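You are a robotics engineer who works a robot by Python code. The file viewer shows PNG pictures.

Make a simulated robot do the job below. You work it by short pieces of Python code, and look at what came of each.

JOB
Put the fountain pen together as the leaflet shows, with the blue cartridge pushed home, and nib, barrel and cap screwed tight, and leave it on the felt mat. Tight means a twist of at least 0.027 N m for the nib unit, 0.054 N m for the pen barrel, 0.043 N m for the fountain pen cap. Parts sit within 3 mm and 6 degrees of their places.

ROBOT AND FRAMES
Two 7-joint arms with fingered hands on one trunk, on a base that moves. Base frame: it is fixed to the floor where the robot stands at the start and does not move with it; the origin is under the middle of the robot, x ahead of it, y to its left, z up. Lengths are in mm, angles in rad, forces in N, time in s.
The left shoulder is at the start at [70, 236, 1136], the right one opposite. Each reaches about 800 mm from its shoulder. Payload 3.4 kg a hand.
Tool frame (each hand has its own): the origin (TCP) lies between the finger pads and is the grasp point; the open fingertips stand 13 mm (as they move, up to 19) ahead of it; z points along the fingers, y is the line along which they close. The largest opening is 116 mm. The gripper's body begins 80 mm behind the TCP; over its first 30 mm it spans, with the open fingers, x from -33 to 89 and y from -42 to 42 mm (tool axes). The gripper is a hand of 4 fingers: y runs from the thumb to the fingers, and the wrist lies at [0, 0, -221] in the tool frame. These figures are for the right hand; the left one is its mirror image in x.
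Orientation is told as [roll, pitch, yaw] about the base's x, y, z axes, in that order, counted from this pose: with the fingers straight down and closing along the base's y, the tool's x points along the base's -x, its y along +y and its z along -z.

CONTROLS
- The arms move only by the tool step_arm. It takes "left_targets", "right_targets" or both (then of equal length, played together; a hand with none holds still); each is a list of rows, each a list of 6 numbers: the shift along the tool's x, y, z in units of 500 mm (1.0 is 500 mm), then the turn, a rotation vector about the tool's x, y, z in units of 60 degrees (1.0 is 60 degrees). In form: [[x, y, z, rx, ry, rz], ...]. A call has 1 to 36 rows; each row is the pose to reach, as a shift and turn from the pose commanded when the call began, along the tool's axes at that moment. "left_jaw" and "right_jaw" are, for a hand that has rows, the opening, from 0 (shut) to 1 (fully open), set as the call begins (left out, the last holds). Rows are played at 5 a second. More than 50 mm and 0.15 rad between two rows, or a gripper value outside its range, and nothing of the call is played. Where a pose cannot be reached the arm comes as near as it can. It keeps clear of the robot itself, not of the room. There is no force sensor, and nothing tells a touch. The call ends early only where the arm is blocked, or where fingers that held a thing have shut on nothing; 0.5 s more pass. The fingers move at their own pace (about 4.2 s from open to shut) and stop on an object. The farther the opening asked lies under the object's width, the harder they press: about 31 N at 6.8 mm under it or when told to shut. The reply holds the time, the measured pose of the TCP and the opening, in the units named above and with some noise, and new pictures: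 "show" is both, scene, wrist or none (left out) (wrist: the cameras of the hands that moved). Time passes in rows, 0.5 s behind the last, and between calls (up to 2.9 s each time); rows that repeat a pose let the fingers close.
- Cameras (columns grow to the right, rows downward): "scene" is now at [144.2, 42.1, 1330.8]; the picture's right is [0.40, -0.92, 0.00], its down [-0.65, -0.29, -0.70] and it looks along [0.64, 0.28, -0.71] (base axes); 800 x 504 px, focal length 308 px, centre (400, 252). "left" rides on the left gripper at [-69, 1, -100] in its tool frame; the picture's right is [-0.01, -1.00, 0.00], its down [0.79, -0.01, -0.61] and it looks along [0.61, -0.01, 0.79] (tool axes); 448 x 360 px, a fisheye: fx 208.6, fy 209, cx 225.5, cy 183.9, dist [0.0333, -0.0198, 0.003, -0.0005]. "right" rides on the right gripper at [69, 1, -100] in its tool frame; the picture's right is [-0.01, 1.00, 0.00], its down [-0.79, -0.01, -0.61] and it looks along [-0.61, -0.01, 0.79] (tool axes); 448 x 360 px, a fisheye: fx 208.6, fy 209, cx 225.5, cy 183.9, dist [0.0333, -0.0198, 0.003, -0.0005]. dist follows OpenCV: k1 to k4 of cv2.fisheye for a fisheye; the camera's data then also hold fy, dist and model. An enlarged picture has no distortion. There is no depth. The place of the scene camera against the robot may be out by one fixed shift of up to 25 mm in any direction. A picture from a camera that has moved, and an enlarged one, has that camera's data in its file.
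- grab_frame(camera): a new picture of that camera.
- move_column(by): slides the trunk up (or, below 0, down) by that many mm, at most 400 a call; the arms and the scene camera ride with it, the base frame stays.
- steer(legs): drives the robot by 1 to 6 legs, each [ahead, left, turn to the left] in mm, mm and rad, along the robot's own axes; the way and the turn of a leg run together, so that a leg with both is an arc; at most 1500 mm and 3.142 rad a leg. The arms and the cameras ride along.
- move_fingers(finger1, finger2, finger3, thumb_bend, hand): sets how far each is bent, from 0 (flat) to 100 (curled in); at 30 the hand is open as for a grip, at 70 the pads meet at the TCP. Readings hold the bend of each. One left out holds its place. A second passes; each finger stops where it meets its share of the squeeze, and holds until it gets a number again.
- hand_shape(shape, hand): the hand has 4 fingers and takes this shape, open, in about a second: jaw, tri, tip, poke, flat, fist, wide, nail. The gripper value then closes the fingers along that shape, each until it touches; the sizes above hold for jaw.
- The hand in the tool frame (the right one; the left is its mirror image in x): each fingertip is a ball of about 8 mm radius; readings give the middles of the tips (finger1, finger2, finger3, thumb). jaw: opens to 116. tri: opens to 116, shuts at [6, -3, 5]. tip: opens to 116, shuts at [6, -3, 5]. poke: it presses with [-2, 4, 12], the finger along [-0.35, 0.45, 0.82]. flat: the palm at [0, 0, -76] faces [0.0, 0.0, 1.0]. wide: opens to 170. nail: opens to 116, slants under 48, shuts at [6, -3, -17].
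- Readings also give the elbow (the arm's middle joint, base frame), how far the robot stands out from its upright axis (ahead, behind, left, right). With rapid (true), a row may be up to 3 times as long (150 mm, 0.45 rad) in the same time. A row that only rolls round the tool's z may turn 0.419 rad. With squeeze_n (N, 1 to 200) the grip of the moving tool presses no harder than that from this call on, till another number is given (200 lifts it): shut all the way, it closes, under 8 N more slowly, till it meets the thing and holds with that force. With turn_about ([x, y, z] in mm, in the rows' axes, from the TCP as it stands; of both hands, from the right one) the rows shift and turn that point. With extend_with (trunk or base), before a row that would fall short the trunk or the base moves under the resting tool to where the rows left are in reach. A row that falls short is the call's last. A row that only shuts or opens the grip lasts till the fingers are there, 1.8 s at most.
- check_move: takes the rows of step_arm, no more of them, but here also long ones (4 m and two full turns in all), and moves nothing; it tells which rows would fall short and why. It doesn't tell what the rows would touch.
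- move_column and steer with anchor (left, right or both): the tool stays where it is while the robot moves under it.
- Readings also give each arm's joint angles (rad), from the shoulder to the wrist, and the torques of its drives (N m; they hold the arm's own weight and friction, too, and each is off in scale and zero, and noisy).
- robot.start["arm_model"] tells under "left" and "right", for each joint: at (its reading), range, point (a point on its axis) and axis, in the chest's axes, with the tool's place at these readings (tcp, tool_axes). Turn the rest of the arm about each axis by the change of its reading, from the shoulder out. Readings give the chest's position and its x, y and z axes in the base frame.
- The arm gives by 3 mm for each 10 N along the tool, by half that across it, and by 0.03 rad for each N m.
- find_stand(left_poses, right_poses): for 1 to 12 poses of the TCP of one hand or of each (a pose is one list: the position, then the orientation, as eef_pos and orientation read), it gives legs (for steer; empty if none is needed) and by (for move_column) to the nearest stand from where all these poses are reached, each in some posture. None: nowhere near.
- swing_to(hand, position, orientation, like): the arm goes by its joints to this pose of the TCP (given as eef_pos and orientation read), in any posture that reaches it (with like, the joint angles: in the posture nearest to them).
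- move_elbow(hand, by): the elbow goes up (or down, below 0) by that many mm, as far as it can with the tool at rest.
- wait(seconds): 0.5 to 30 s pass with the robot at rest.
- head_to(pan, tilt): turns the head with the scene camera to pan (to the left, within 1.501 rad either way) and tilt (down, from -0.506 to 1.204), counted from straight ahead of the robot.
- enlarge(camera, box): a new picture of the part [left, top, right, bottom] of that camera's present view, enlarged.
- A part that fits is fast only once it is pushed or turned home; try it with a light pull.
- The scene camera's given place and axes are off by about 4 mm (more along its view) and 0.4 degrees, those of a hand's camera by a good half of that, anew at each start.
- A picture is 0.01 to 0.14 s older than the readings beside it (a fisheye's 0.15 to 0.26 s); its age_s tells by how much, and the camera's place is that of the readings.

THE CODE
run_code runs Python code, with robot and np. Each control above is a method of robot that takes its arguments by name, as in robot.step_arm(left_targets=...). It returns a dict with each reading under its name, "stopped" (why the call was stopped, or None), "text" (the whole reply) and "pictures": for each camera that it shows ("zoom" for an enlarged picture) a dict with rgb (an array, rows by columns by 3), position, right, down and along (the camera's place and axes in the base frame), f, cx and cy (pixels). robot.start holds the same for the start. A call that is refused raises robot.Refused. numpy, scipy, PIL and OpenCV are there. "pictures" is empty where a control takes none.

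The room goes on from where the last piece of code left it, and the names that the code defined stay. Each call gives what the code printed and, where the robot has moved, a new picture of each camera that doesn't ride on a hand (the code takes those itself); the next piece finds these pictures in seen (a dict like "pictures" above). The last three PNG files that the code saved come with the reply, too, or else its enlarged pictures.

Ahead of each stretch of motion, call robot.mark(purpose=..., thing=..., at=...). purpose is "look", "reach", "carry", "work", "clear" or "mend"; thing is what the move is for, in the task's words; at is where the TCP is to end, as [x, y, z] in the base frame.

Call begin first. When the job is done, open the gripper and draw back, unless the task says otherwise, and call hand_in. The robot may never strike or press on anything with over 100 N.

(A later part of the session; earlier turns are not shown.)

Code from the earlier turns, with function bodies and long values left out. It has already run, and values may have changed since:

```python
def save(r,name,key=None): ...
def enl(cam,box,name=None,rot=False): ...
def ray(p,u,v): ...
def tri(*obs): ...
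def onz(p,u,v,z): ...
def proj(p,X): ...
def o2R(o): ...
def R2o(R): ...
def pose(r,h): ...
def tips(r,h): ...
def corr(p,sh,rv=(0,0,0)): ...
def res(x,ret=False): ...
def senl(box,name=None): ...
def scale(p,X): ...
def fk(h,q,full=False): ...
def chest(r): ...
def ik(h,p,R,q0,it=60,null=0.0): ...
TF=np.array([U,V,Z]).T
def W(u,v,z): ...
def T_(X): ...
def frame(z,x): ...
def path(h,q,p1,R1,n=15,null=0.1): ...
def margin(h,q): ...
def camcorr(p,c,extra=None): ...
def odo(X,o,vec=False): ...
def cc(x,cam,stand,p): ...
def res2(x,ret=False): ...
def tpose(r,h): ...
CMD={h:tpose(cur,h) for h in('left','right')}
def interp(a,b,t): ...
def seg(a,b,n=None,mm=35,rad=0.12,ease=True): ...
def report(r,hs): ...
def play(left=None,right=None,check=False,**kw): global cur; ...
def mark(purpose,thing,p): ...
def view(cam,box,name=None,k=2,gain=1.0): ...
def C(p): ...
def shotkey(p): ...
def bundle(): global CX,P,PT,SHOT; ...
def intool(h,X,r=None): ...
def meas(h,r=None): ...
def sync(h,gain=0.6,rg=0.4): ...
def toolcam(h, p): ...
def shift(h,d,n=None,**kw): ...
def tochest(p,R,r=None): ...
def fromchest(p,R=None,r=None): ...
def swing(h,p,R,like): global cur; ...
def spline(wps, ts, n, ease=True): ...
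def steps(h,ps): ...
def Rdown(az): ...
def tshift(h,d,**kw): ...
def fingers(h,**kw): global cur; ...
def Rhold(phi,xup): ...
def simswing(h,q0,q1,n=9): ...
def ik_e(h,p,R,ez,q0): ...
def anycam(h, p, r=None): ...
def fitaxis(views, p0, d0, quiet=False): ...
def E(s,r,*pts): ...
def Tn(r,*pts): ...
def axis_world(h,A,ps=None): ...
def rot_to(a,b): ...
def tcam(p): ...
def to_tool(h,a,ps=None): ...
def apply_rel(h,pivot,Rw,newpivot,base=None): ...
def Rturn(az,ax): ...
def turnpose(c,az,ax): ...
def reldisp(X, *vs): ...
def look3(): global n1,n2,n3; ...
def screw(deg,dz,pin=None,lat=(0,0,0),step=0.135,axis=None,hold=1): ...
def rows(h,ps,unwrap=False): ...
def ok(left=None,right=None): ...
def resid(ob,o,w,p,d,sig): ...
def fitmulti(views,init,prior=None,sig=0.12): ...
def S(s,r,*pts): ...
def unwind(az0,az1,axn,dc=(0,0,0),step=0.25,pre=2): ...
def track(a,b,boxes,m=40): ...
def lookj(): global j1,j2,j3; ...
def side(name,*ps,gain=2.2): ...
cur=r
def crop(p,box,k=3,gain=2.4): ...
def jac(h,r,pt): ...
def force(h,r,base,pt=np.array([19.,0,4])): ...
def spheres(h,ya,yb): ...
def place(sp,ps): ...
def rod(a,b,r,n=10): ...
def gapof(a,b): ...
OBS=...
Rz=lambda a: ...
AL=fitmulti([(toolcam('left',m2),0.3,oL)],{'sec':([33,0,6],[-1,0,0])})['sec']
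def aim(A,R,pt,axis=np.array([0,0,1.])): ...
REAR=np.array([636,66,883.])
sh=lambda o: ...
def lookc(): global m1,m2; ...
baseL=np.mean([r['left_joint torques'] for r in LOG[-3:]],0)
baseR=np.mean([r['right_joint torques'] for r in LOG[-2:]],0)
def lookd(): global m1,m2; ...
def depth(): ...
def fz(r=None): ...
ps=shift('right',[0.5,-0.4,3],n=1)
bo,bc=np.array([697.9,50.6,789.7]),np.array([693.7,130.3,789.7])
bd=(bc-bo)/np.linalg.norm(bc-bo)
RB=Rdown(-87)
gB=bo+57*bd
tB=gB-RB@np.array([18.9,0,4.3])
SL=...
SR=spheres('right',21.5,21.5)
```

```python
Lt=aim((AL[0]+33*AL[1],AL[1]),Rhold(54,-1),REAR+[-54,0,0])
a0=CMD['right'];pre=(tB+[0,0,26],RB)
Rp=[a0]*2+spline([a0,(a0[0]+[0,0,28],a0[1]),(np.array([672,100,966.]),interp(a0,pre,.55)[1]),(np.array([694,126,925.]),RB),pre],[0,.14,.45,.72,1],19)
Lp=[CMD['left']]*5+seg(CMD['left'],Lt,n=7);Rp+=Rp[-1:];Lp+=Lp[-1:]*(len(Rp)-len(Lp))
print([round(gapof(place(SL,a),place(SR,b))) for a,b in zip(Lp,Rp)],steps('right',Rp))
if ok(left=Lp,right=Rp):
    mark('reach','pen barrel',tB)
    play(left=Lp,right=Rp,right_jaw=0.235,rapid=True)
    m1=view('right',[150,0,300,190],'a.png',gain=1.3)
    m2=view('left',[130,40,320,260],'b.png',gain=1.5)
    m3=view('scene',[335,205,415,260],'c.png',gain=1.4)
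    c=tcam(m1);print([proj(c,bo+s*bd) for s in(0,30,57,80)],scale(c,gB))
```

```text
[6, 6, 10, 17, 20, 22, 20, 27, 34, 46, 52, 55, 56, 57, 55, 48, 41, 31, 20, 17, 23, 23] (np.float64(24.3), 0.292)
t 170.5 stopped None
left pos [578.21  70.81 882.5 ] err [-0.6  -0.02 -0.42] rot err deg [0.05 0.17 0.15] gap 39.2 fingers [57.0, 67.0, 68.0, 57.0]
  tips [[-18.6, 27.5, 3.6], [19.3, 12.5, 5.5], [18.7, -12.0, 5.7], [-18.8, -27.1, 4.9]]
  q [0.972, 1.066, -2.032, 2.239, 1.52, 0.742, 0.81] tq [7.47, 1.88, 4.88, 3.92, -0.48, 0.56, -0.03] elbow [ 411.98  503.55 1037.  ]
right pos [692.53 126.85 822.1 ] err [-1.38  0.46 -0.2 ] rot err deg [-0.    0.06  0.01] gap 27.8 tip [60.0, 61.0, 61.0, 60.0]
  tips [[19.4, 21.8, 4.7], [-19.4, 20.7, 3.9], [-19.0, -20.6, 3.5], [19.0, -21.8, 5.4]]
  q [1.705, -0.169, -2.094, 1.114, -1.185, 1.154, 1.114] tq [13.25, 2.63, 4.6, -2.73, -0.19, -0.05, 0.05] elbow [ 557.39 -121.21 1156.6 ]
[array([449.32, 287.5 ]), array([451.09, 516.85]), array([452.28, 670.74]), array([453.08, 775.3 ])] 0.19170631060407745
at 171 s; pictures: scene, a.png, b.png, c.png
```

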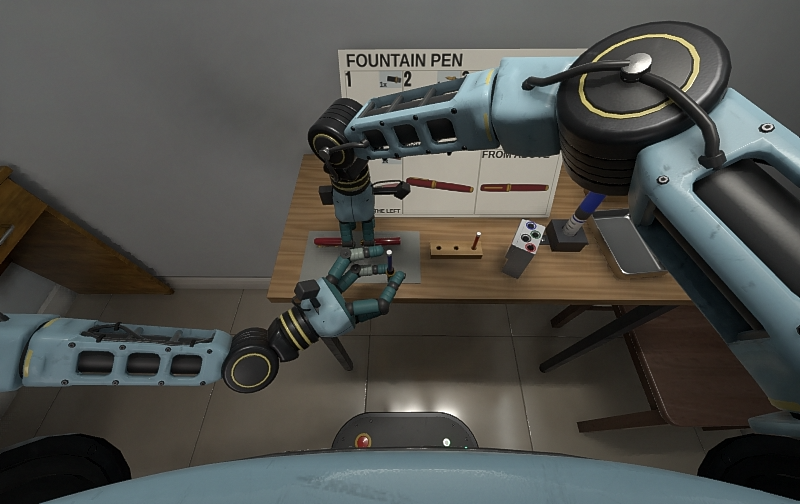

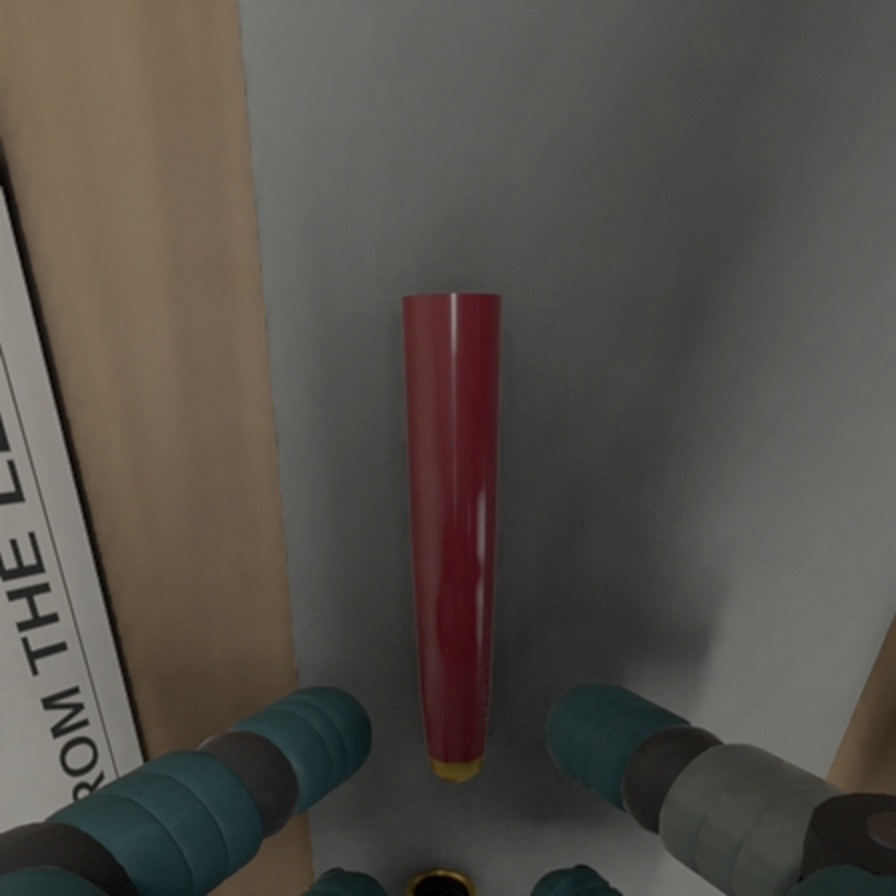

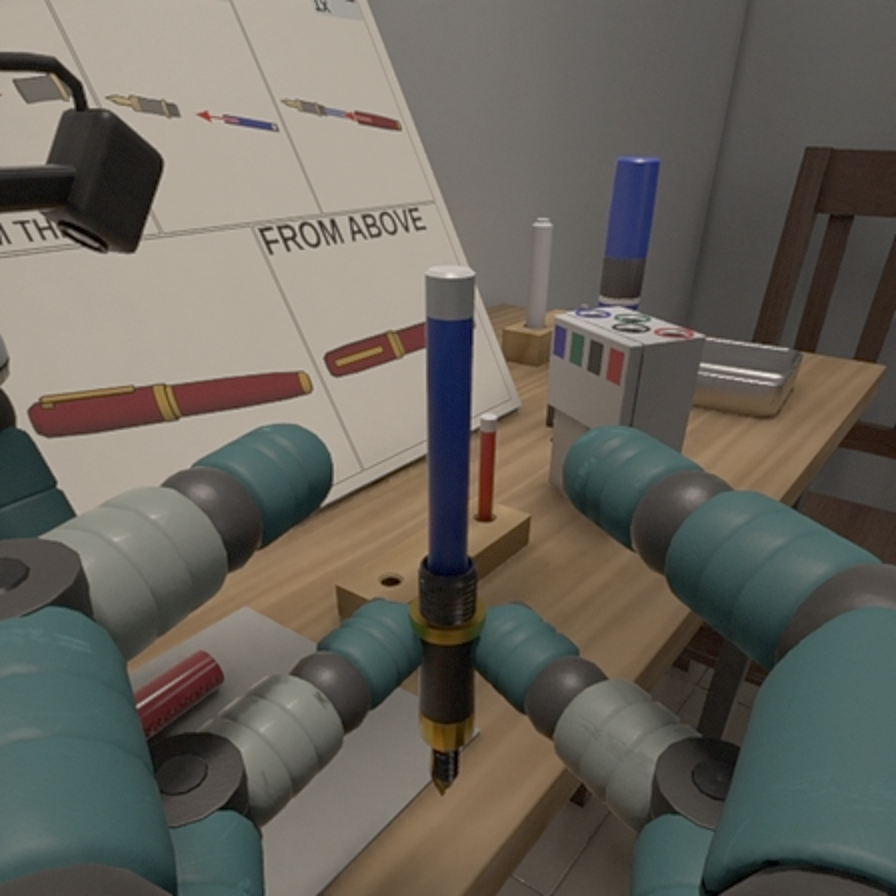

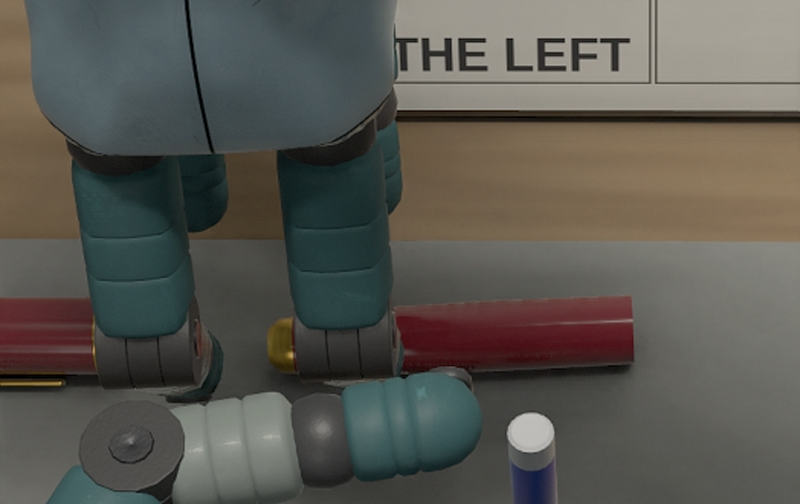

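```python
ct=toolcam('right',m1);e0_=onz(ct,452,296,32.4);e1_=onz(ct,455,670,32.4);print(e0_,e1_)
cl=toolcam('left',m2)
oL={'sec':[('c',35,447,570),('a',450,272)]+E(25,7.5,(409,610),(447,629),(486,610))+E(22,7.5,(447,643))+E(0,6,(447,724))+E(-8,6,(446,751))+Tn(3.6,(426,320),(474,320),(428,550),(468,550))+Tn(5.9,(420,700),(474,700))}
AL2=fitmulti([(cl,0.3,oL)],{'sec':(AL[0]+[2,0,0],AL[1])},prior={'sec':(1.0,.3)})['sec']
print([proj(cl,AL2[0]+s*AL2[1]) for s in(82,84,86)])
pm,Rm,dd=meas('right');print(pm-CMD['right'][0])
tg=tB+RB@np.array([0,0.6*e1_[1],0])+[0,0,-0.3]
bR0=np.array(cur['right_joint torques'])
ps=seg(CMD['right'],(tg,RB),n=4)
play(right=ps+ps[-1:])
m1=view('right',[150,20,300,190],'a.png',gain=1.6)
m3=view('scene',[335,215,415,270],'c.png',gain=1.4)
```

```text
[75.14  0.1  32.4 ] [19.    0.26 32.4 ]
cost 14.1 n 24 shifts [-0.06  0.   -0.05] worst [ 1  5 14] [10.82  1.82  1.69]
sec [36.07 -0.39  5.34] [-0.999, -0.001, 0.054] sd ang [0.09 0.55]
[array([450.01, 287.39]), array([450.14, 272.47]), array([450.26, 257.21])]
[-0.25  0.15 -0.75]
t 171.8 stopped None
right pos [690.31 126.53 796.3 ] err [-3.45  0.15  0.3 ] rot err deg [-0.    0.06 -0.1 ] gap 27.8 tip [60.0, 61.0, 61.0, 60.0]
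  tips [[19.4, 21.8, 4.7], [-19.4, 20.7, 3.9], [-19.0, -20.6, 3.5], [19.0, -21.8, 5.4]]
  q [1.646, -0.192, -2.122, 1.07, -1.208, 1.119, 1.108] tq [11.69, 2.24, 4.16, -2.91, -0.16, 0.03, -0.02] elbow [ 556.87 -117.6  1141.  ]
at 172 s; pictures: scene, a.png, c.png
```

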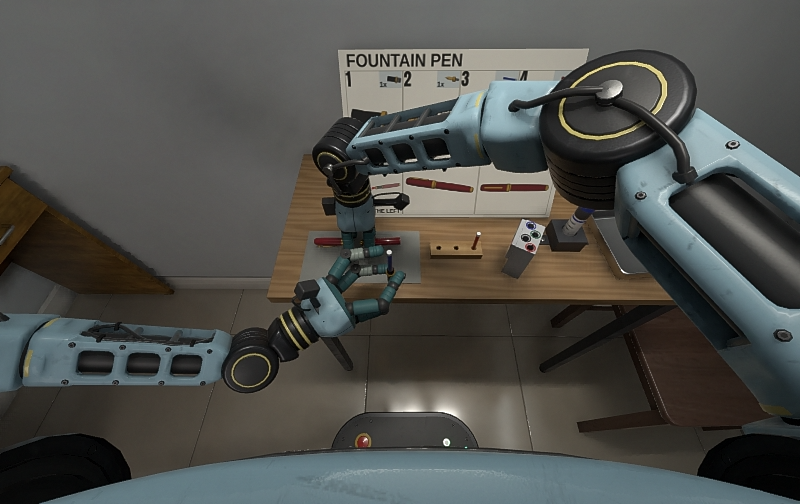

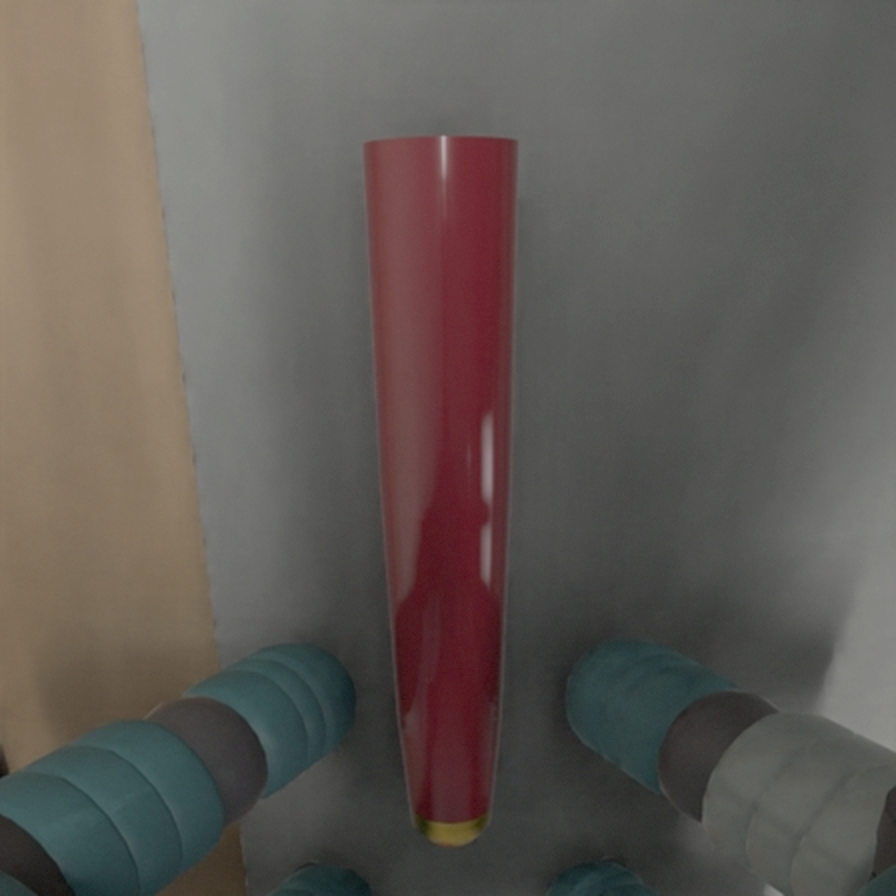

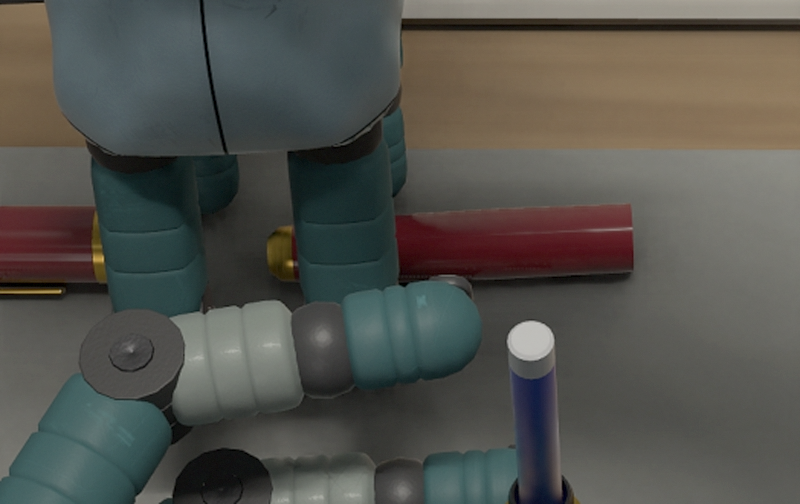

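```python
ct=toolcam('right',m1)
oB={'bar':E(0,7.5,(441,136))+Tn(7.5,(364,150),(518,150),(370,300),(515,300))+[('a',448,695),('a',450,825)]}
AB=fitmulti([(ct,0.2,oB)],{'bar':([76,-1,6.5],[-1,0,0])},prior={'bar':(10,.01)})['bar']
g=robot.grab_frame(camera='left')['pictures']['left'];print([proj(g,t) for t in tips(cur,'right')])
m2=view('left',[60,150,170,260],'b.png',gain=1.8)
print([proj(toolcam('left',m2),[0,0,0])])
```

```text
cost 1.2 n 15 shifts [ 0. -0. -0.] worst [3 1 2] [1.01 1.01 0.6 ]
bar [75.77 -0.92  6.66] [-1.0, 0.003, -0.001] sd ang [0.11 0.58]
[array([131.31, 236.71]), array([101.27, 259.35]), array([ 83.25, 237.63]), array([109.59, 219.  ])]
[array([1200.11,  233.92])]
at 172 s; pictures: b.png
```

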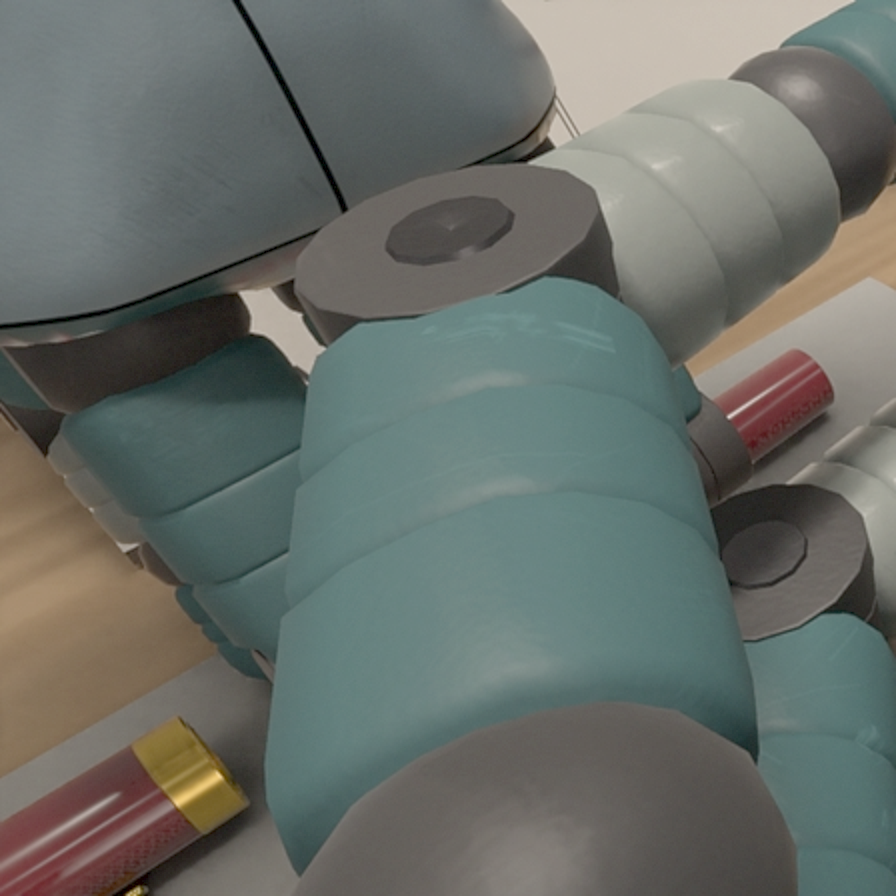

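```python
ps=shift('right',[1.0,0,-0.3],n=1)
play(right=ps*5,right_jaw=0,squeeze_n=10)
m1b=m1
m1=view('right',[150,20,300,190],'a.png',gain=1.6)
```

```text
t 173.4 stopped None
right pos [694.11 125.68 795.4 ] err [-0.64 -0.71 -0.3 ] rot err deg [ 0.11  0.06 -0.1 ] gap 8.9 tip [66.0, 71.0, 71.0, 66.0]
  tips [[18.9, 13.9, 4.0], [-19.2, 6.2, 4.6], [-18.7, -6.5, 3.7], [19.4, -12.6, 4.0]]
  q [1.644, -0.188, -2.122, 1.07, -1.208, 1.119, 1.105] tq [12.0, 1.47, 4.61, -3.31, -0.24, -0.01, 0.03] elbow [ 553.21 -121.08 1139.5 ]
at 173 s; pictures: scene, a.png
```

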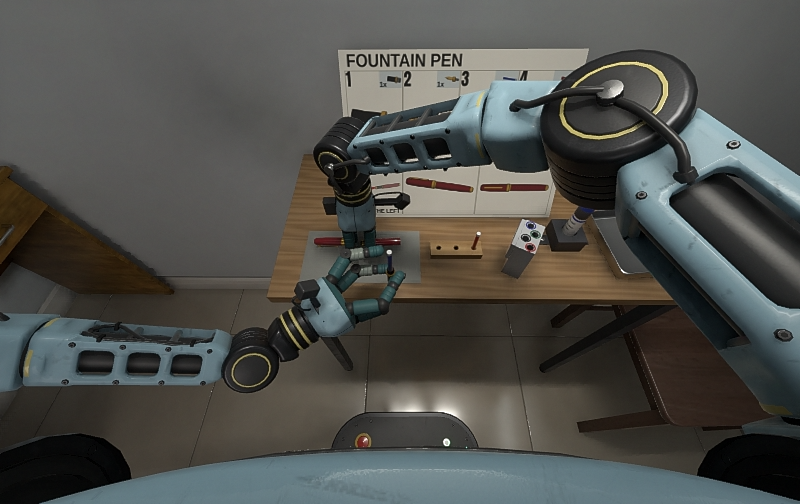

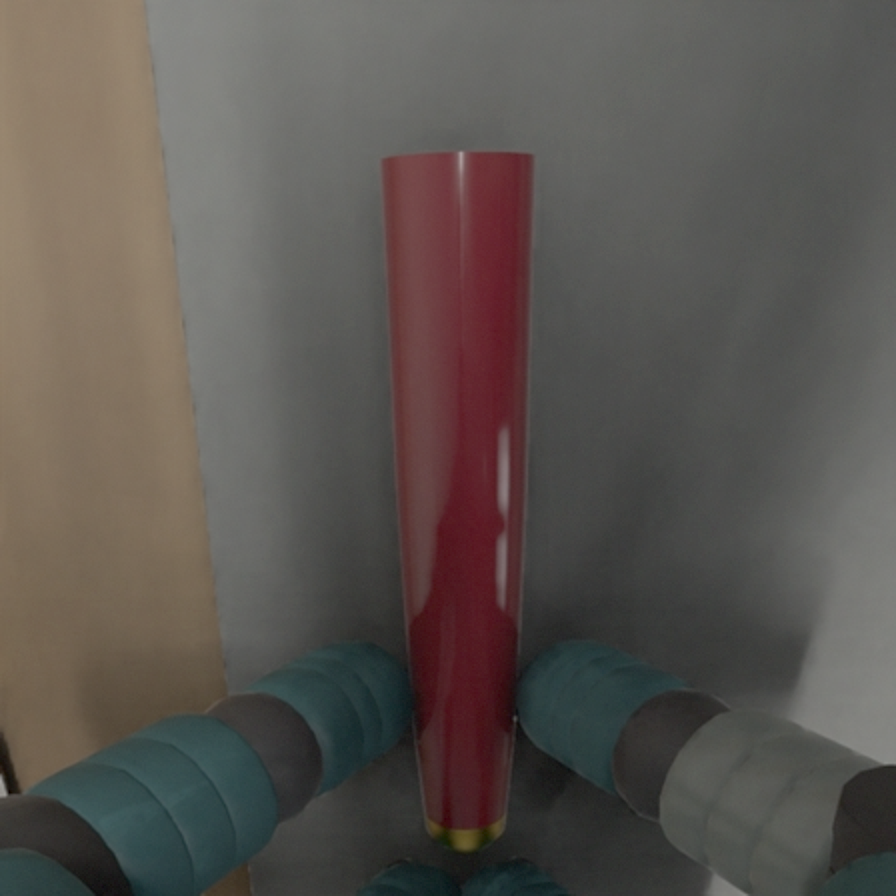

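```python
ps=[CMD['right']]+shift('right',[0,0,14],n=2,ease=False)
mark('carry','pen barrel',[633,62,1016])
play(right=ps+ps[-1:])
m1b=m1
m1=view('right',[150,20,300,190],'a.png',gain=1.6)
print(track(m1b,m1,[(370,130,550,200),(410,800,520,860)]))
```

```text
t 174.4 stopped None
right pos [693.42 126.24 809.3 ] err [-1.34 -0.14 -0.4 ] rot err deg [ 0.   -0.06  0.01] gap 6.1 tip [66.0, 71.0, 71.0, 67.0]
  tips [[18.9, 13.9, 4.0], [-19.4, 5.3, 4.0], [-18.7, -6.5, 3.7], [19.0, -11.2, 4.3]]
  q [1.674, -0.178, -2.108, 1.094, -1.201, 1.134, 1.112] tq [13.22, 2.56, 5.33, -3.05, -0.05, 0.13, -0.01] elbow [ 556.11 -120.51 1149.9 ]
[(10, 1, 0.99), (2, -2, 0.94)]
at 174 s; pictures: scene, a.png
```

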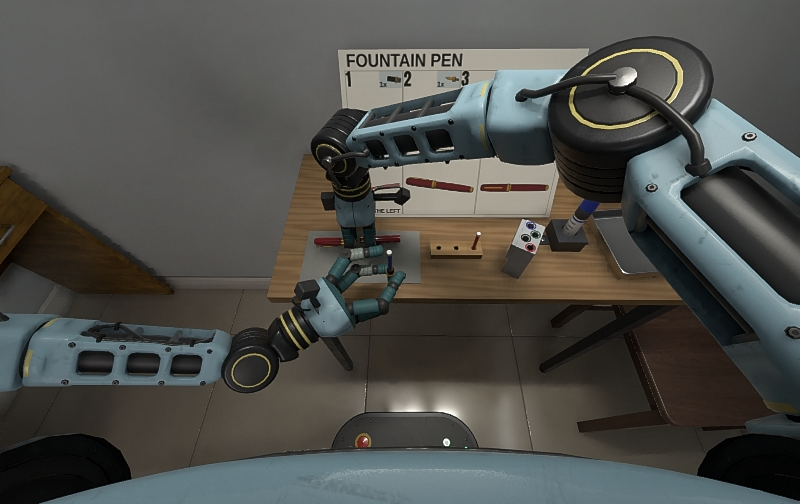

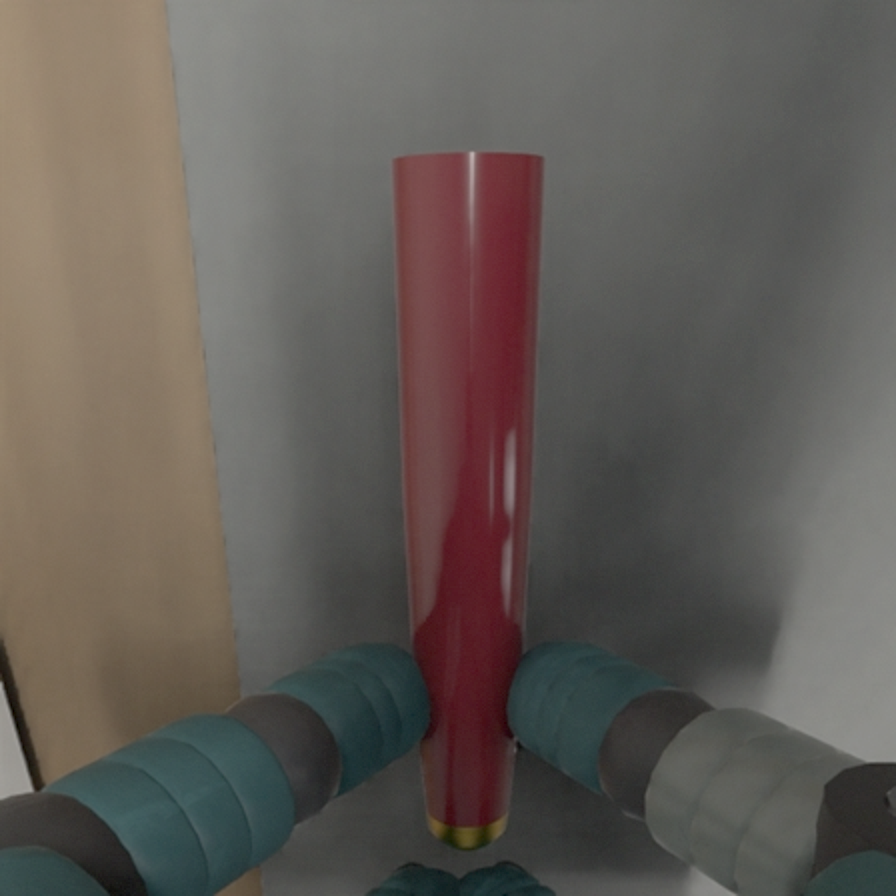

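```python
ct=toolcam('right',m1)
oB={'bar':E(0,7.5,(469,152))+Tn(7.5,(393,165),(544,165),(397,300),(541,300))+[('a',469,600),('a',468,825)]}
# the gold end keeps the height it had on the mat
AB=fitmulti([(ct,0.2,oB)],{'bar':([74.5,2,7],[-1,0,0])},prior={'bar':(10,.015)})['bar']
ALr=(AL2[0]+35*AL2[1],AL2[1])
Lt=aim(ALr,Rhold(57,-1),REAR)
SR=np.vstack([spheres('right',12.5,6),rod(AB[0]+5*AB[1],AB[0]+75*AB[1],7.8)])
for psi in(45,55,65,75):
    Rh=frame([np.cos(np.radians(psi)),np.sin(np.radians(psi)),0],[0,0,-1])
    Rt=aim(AB,Rh,REAR+[0,0,49+10]);a0=CMD['right']
    Rp=spline([a0,(a0[0]+[4,-4,70],interp(a0,Rt,.1)[1]),(np.array([690,95,985.]),interp(a0,Rt,.45)[1]),(Rt[0]+[14,4,20],interp(a0,Rt,.88)[1]),Rt],[0,.18,.5,.85,1],18)
    Lp=[CMD['left']]*11+seg(CMD['left'],Lt,n=7);Rp+=Rp[-1:];Lp+=Lp[-1:]*(len(Rp)-len(Lp))
    dn=seg(Rt,(Rt[0]-[0,0,66],Rt[1]),n=3)
    print(psi,[round(gapof(place(SL,a),place(SR,b))) for a,b in zip(Lp,Rp)],steps('right',Rp),ok(left=Lp,right=Rp+dn))
    q=np.array(cur['right_joint angles'])
    for b in Rp+dn: q,e=ik('right',*tochest(b[0],b[1]),q,it=16,null=.1)
    pts=fk('right',q,True)[2];print('   q',q,e,'elbow',fromchest(pts[3]),'wrist',fromchest(pts[5]),'low gap',round(gapof(place(spheres('left',27,12),Lt),place(spheres('right',23,23),dn[-1]))))
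```

```text
cost 1.7 n 15 shifts [-0.  0. -0.] worst [2 4 3] [1.44 0.93 0.73]
bar [75.74  1.86  7.52] [-1.0, 0.002, -0.002] sd ang [0.12 0.87]
45 [26, 22, 24, 30, 40, 49, 56, 61, 66, 69, 72, 67, 61, 49, 39, 29, 17, 5, 5] (np.float64(22.6), 0.128) True
   q [-0.28  0.37 -0.54  2.34 -2.67  0.35  1.29] 1.245743040362355e-15 elbow [ 243.17 -280.38  878.53] wrist [475.56 -97.26 952.23] low gap 9
55 [26, 22, 25, 32, 41, 51, 59, 64, 69, 72, 74, 68, 62, 50, 40, 30, 18, 5, 5] (np.float64(22.6), 0.124) True
   q [ 0.06  0.74 -0.73  2.29 -2.65  0.18  1.66] 7.680494253406511e-16 elbow [ 323.48 -364.78  922.32] wrist [ 506.33 -122.62  952.22] low gap 10
65 [26, 23, 26, 33, 43, 52, 61, 68, 72, 76, 75, 70, 63, 52, 41, 30, 18, 5, 5] (np.float64(22.6), 0.12) True
   q [ 0.55  0.97 -1.15  2.19 -2.36 -0.07  1.66] 1.1556310889402046e-15 elbow [ 392.16 -405.38  991.86] wrist [ 541.05 -142.27  952.21] low gap 10
75 [27, 23, 27, 35, 45, 54, 63, 71, 76, 79, 77, 71, 65, 53, 42, 31, 18, 5, 5] (np.float64(22.6), 0.117) True
   q [ 0.42  0.88 -0.91  2.07 -0.76  0.36  0.05] 1.0125245158147844e-15 elbow [ 384.15 -389.9   966.69] wrist [ 578.74 -155.61  952.2 ] low gap 10
at 174 s; pictures: scene
```

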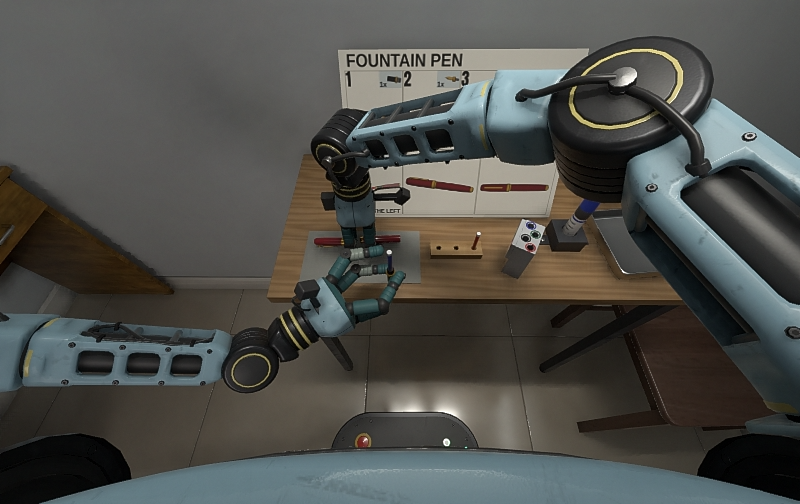

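```python
psi=90
Rh=frame([np.cos(np.radians(psi)),np.sin(np.radians(psi)),0],[0,0,-1])
Rt=aim(AB,Rh,REAR+[0,0,49+10]);a0=CMD['right']
Rp=spline([a0,(a0[0]+[4,-4,70],interp(a0,Rt,.1)[1]),(np.array([690,95,985.]),interp(a0,Rt,.45)[1]),(Rt[0]+[14,4,20],interp(a0,Rt,.88)[1]),Rt],[0,.18,.5,.85,1],18)
Lp=[CMD['left']]*11+seg(CMD['left'],Lt,n=7);Rp+=Rp[-1:];Lp+=Lp[-1:]*(len(Rp)-len(Lp))
dn=seg(Rt,(Rt[0]-[0,0,66],Rt[1]),n=3)
gp=[round(gapof(place(SL,a),place(SR,b))) for a,b in zip(Lp,Rp)];print(gp,steps('right',Rp),{k:round(gapof(place(SR,dn[-1]),o)) for k,o in OBS.items()})
if min(gp)>=4 and ok(left=Lp,right=Rp+dn):
    mark('carry','pen barrel',dn[-1][0])
    play(left=Lp,right=Rp)
    m1=view('right',[175,0,275,100],'a.png',gain=1.5)
    m2=view('left',[175,10,275,110],'b.png',gain=1.5)
    m3=view('scene',[360,180,440,255],'c.png',gain=1.4)
```

```text
[27, 24, 28, 37, 47, 57, 66, 74, 81, 81, 79, 73, 66, 55, 43, 31, 18, 5, 5] (np.float64(22.6), 0.116) {'red': 41, 'stand': 15, 'marker': 64, 'cap': 132}
t 179.0 stopped None
left pos [632.53  73.03 884.5 ] err [0.13 0.68 0.78] rot err deg [0.07 0.03 0.35] gap 39.2 fingers [57.0, 67.0, 68.0, 57.0]
  tips [[-18.6, 27.5, 3.6], [19.3, 12.5, 5.5], [18.7, -12.0, 5.7], [-18.8, -27.1, 4.9]]
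  q [1.096, 1.007, -2.021, 2.075, 1.41, 0.693, 1.091] tq [10.01, 2.42, 5.76, 2.91, -0.39, 0.72, 0.0] elbow [ 429.99  494.77 1047.4 ]
right pos [ 638.67   57.5  1016.7 ] err [ 0.65 -1.13 -1.05] rot err deg [ 0.06 -0.11  0.2 ] gap 6.1 tip [67.0, 71.0, 71.0, 67.0]
  tips [[19.0, 13.8, 4.1], [-19.4, 5.3, 4.0], [-18.7, -6.5, 3.7], [19.2, -12.4, 4.1]]
  q [0.92, 0.939, -1.203, 1.972, -0.387, 0.606, -0.026] tq [9.55, 3.18, 6.59, 1.53, 0.41, 0.03, 0.06] elbow [ 443.41 -398.63 1034.4 ]
at 179 s; pictures: scene, a.png, b.png, c.png
```

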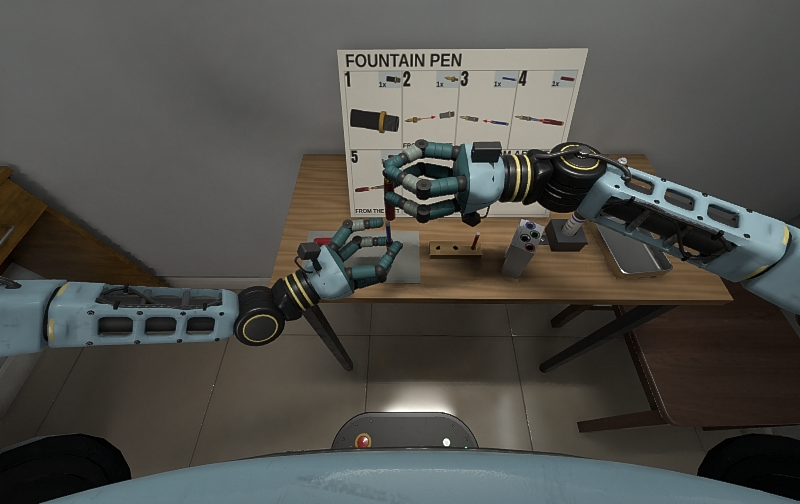

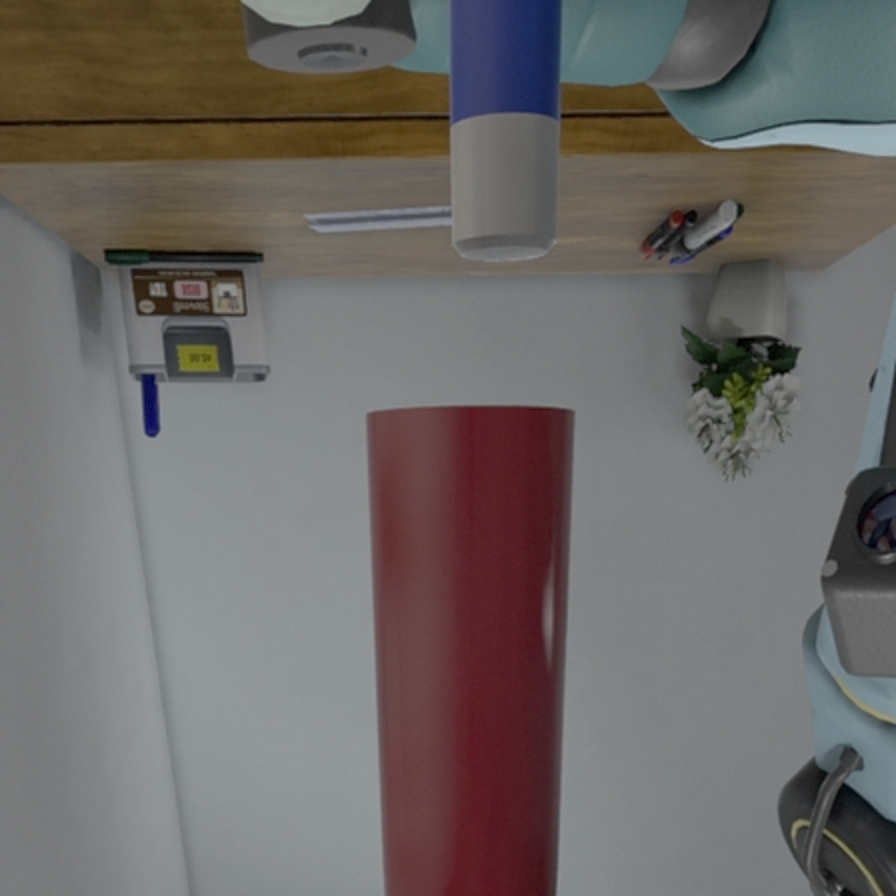

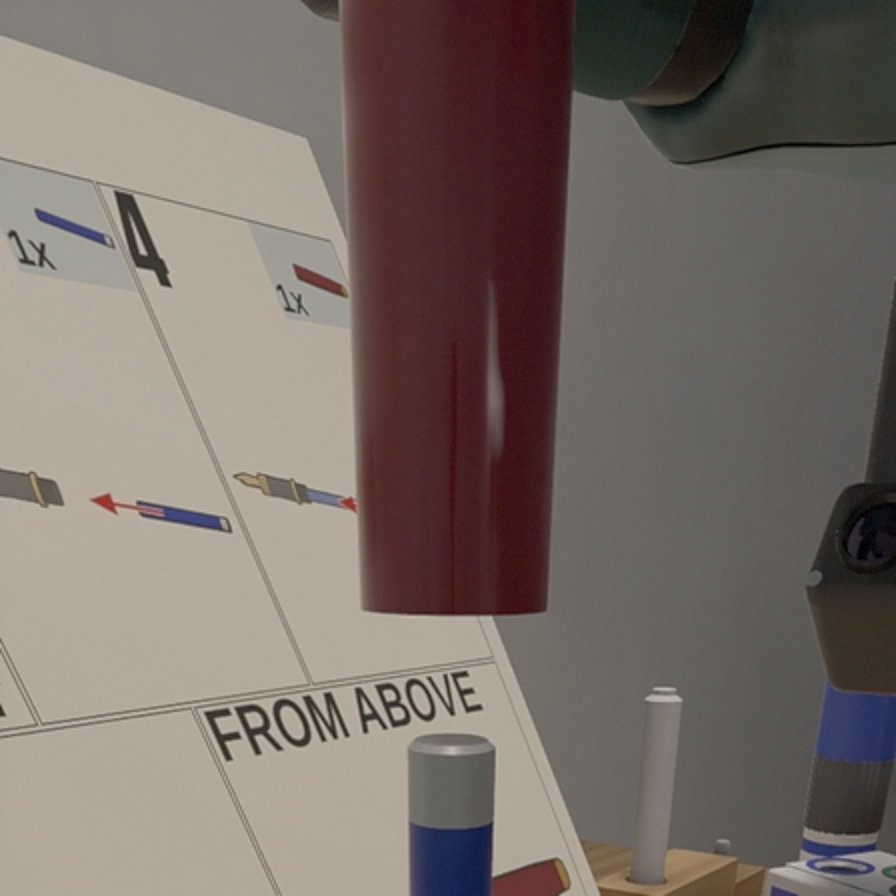

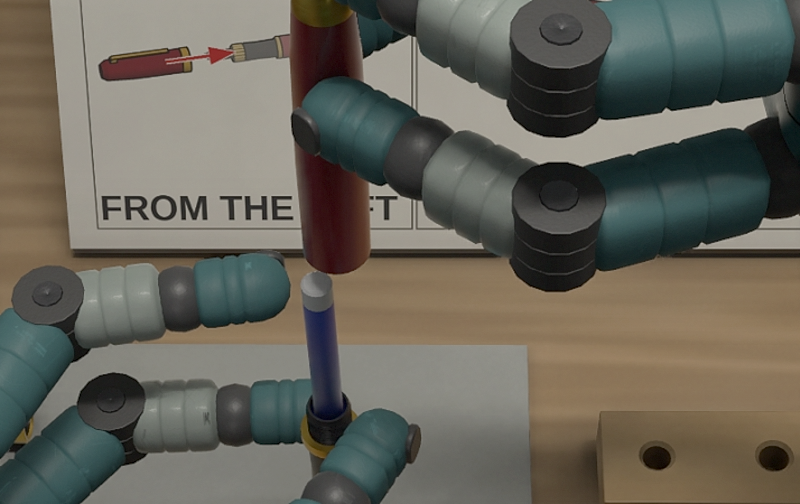

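```python
m4=view('left',[185,150,275,240],'a.png',gain=1.8)
oR={'pen':[('c',0,504,254)]+Tn(3.6,(451,10),(560,10),(451,230),(557,230)),'bar':[('c',0,471,412),('a',470,890)]+Tn(7.5,(367,420),(575,420),(376,650),(566,650))}
oL={'pen':[('c',0,451,741)]+Tn(3.6,(408,770),(495,770),(411,890),(492,890)),'bar':[('c',0,454,610),('a',457,10)]+Tn(7.5,(361,600),(548,600),(353,350),(561,350))}
oS={'pen':[('c',0,316,284),('a',327,395),('a',329,425)],'bar':[('a',337,240),('a',326,40)]}
pw=axis_world('left',(AL2[0]+84*AL2[1],AL2[1]));print(pw,axis_world('right',AB))
F=fitmulti([(tcam(m2),0.3,oL),(tcam(m1),1.2,oR),(tcam(m3),3,oS)],{'pen':pw,'bar':axis_world('right',AB)},prior={'pen':(2,0.02),'bar':(5,0.03)})
```

```text
(array([636.2 ,  66.65, 932.77]), array([ 0., -0.,  1.])) (array([636.77,  64.95, 940.96]), array([-0., -0.,  1.]))
cost 13.0 n 56 shifts [ 0.03 -0.01  0.01 -0.34 -0.49 -0.1   1.08  1.12 -0.43] worst [35 30 10] [4.27 2.08 2.03]
pen [634.92  68.36 932.68] [-0.0, 0.009, 1.0] sd ang [0.35 0.53]
bar [637.39  64.12 941.44] [0.005, -0.007, 1.0] sd ang [0.34 0.24]
axial 8.72 lateral [ 2.47 -4.31  0.04] sd [0.11 0.24 0.13] angle 0.99
at 179 s; pictures: a.png
```

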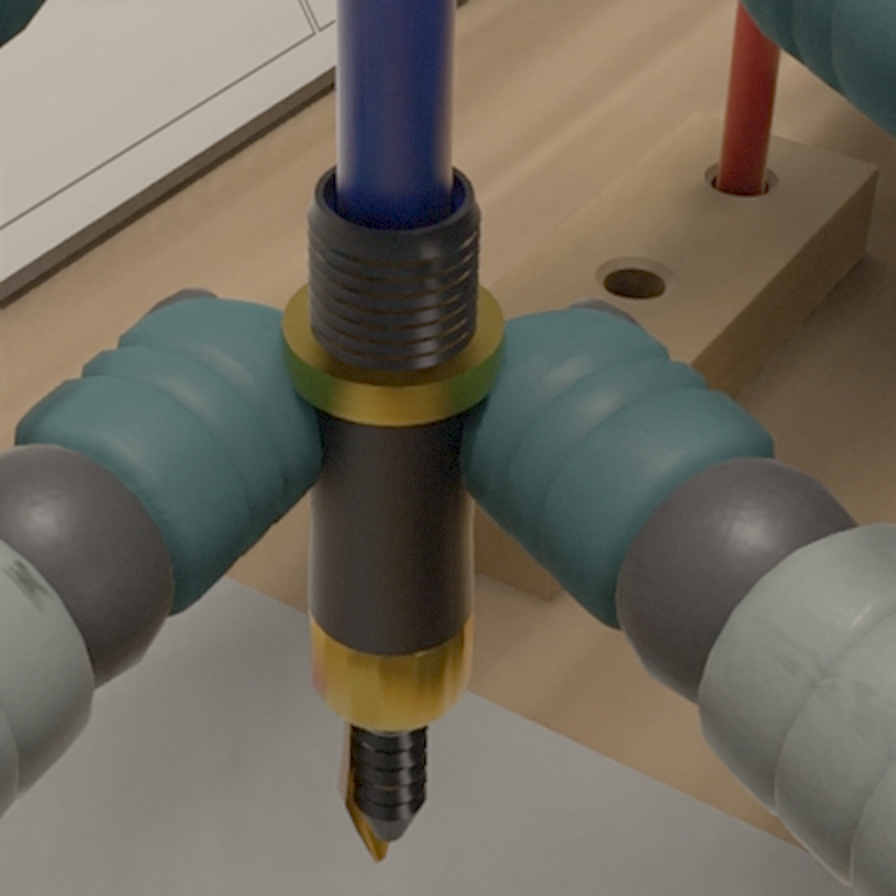

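```python
m4=view('left',[230,0,350,140],'a.png',gain=2.0)
m5=view('scene',[470,120,640,290],'c.png',gain=1.6)
pr,Rr=tpose(cur,'right');wc=pr+Rr@[0,0,-221];print(wc)
for m in(m4,m5):
    c=tcam(m);print(proj(c,wc),proj(c,wc-[0,0,50]),proj(c,wc-[0,0,66]),proj(c,[650,-169,875]),scale(c,wc))
_,_,pts,axs=fk('right',cur['right_joint angles'],True);print(TF.T@chest(cur)[1]@axs[5])
```

```text
[ 639.45 -163.5  1016.87]
[507.52 266.66] [456.3  483.41] [442.35 542.46] [365.16 766.45] 0.2911908008412766
[430.21 172.24] [383.79 249.44] [370.78 271.09] [324.05 342.96] 0.4318615395791044
[0.03 0.   1.  ]
at 179 s; pictures: a.png, c.png
```

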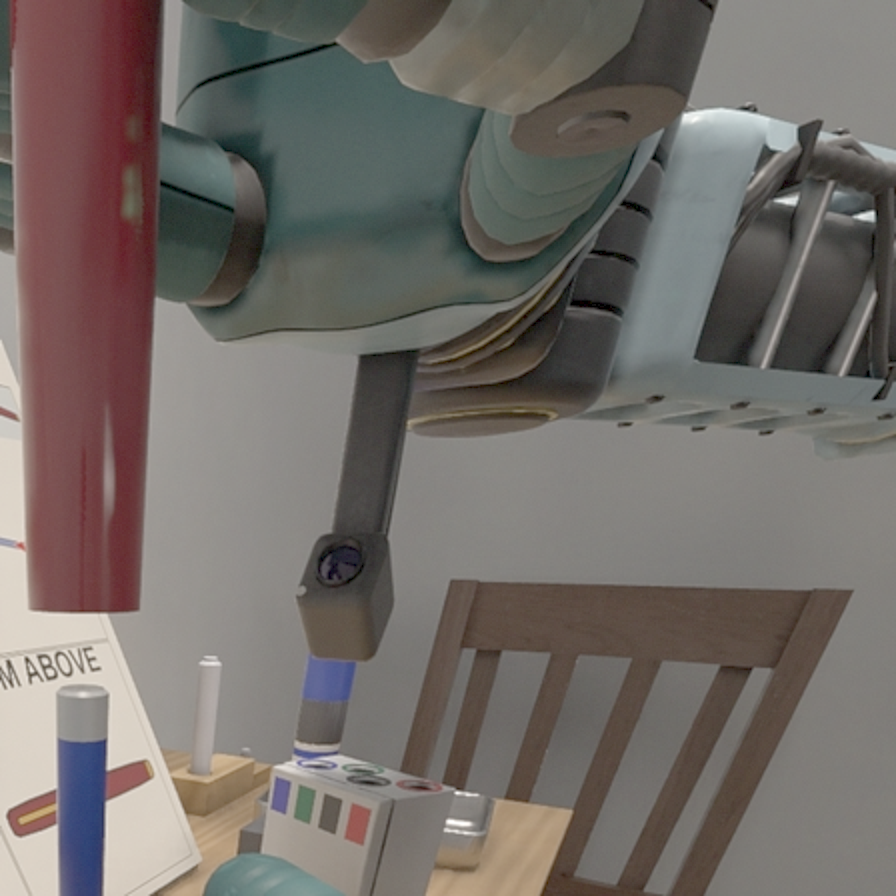

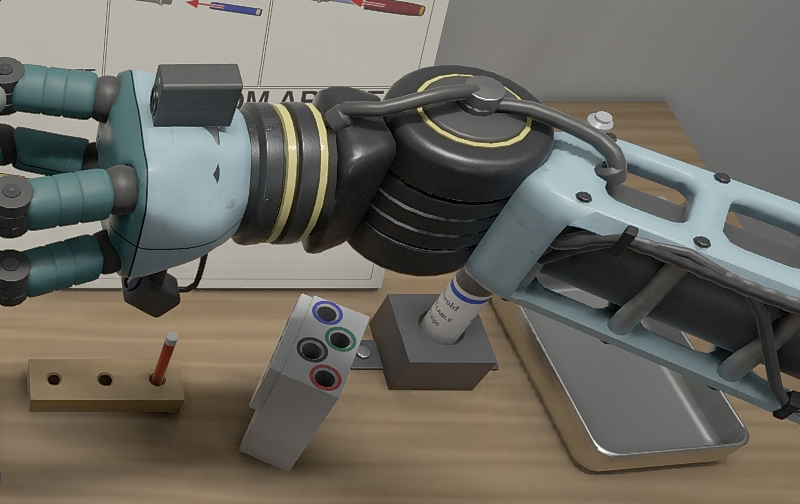

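```python
AB=to_tool('right',F['bar'])
tg=apply_rel('right',F['bar'][0],rot_to(F['bar'][1],F['pen'][1]*[1,.6,1]/np.linalg.norm(F['pen'][1]*[1,.6,1])),F['pen'][0]+1.8*F['pen'][1])
pm,Rm,dd=meas('right');e=pm-CMD['right'][0];print('now err',e)
tg=(tg[0]+0.4*e,tg[1])
ps=seg(CMD['right'],tg,n=2)
play(right=ps+ps[-1:])
m1=view('right',[175,0,275,100],'a.png',gain=1.5)
m2=view('left',[175,10,275,110],'b.png',gain=1.5)
m3=view('scene',[370,200,410,250],'c.png',gain=1.4)
```

```text
now err [ 1.08 -0.93 -1.24]
t 179.8 stopped None
right pos [ 636.04   61.78 1009.3 ] err [ 0.45 -1.68 -1.07] rot err deg [ 0.04 -0.27  0.15] gap 6.1 tip [67.0, 71.0, 71.0, 67.0]
  tips [[19.0, 13.8, 4.1], [-19.4, 5.3, 4.0], [-18.7, -6.5, 3.7], [19.2, -12.4, 4.1]]
  q [0.916, 0.927, -1.216, 1.972, -0.407, 0.592, -0.033] tq [9.86, 3.42, 6.56, 1.58, 0.39, 0.01, 0.07] elbow [ 443.88 -401.1  1028.7 ]
at 180 s; pictures: scene, a.png, b.png, c.png
```

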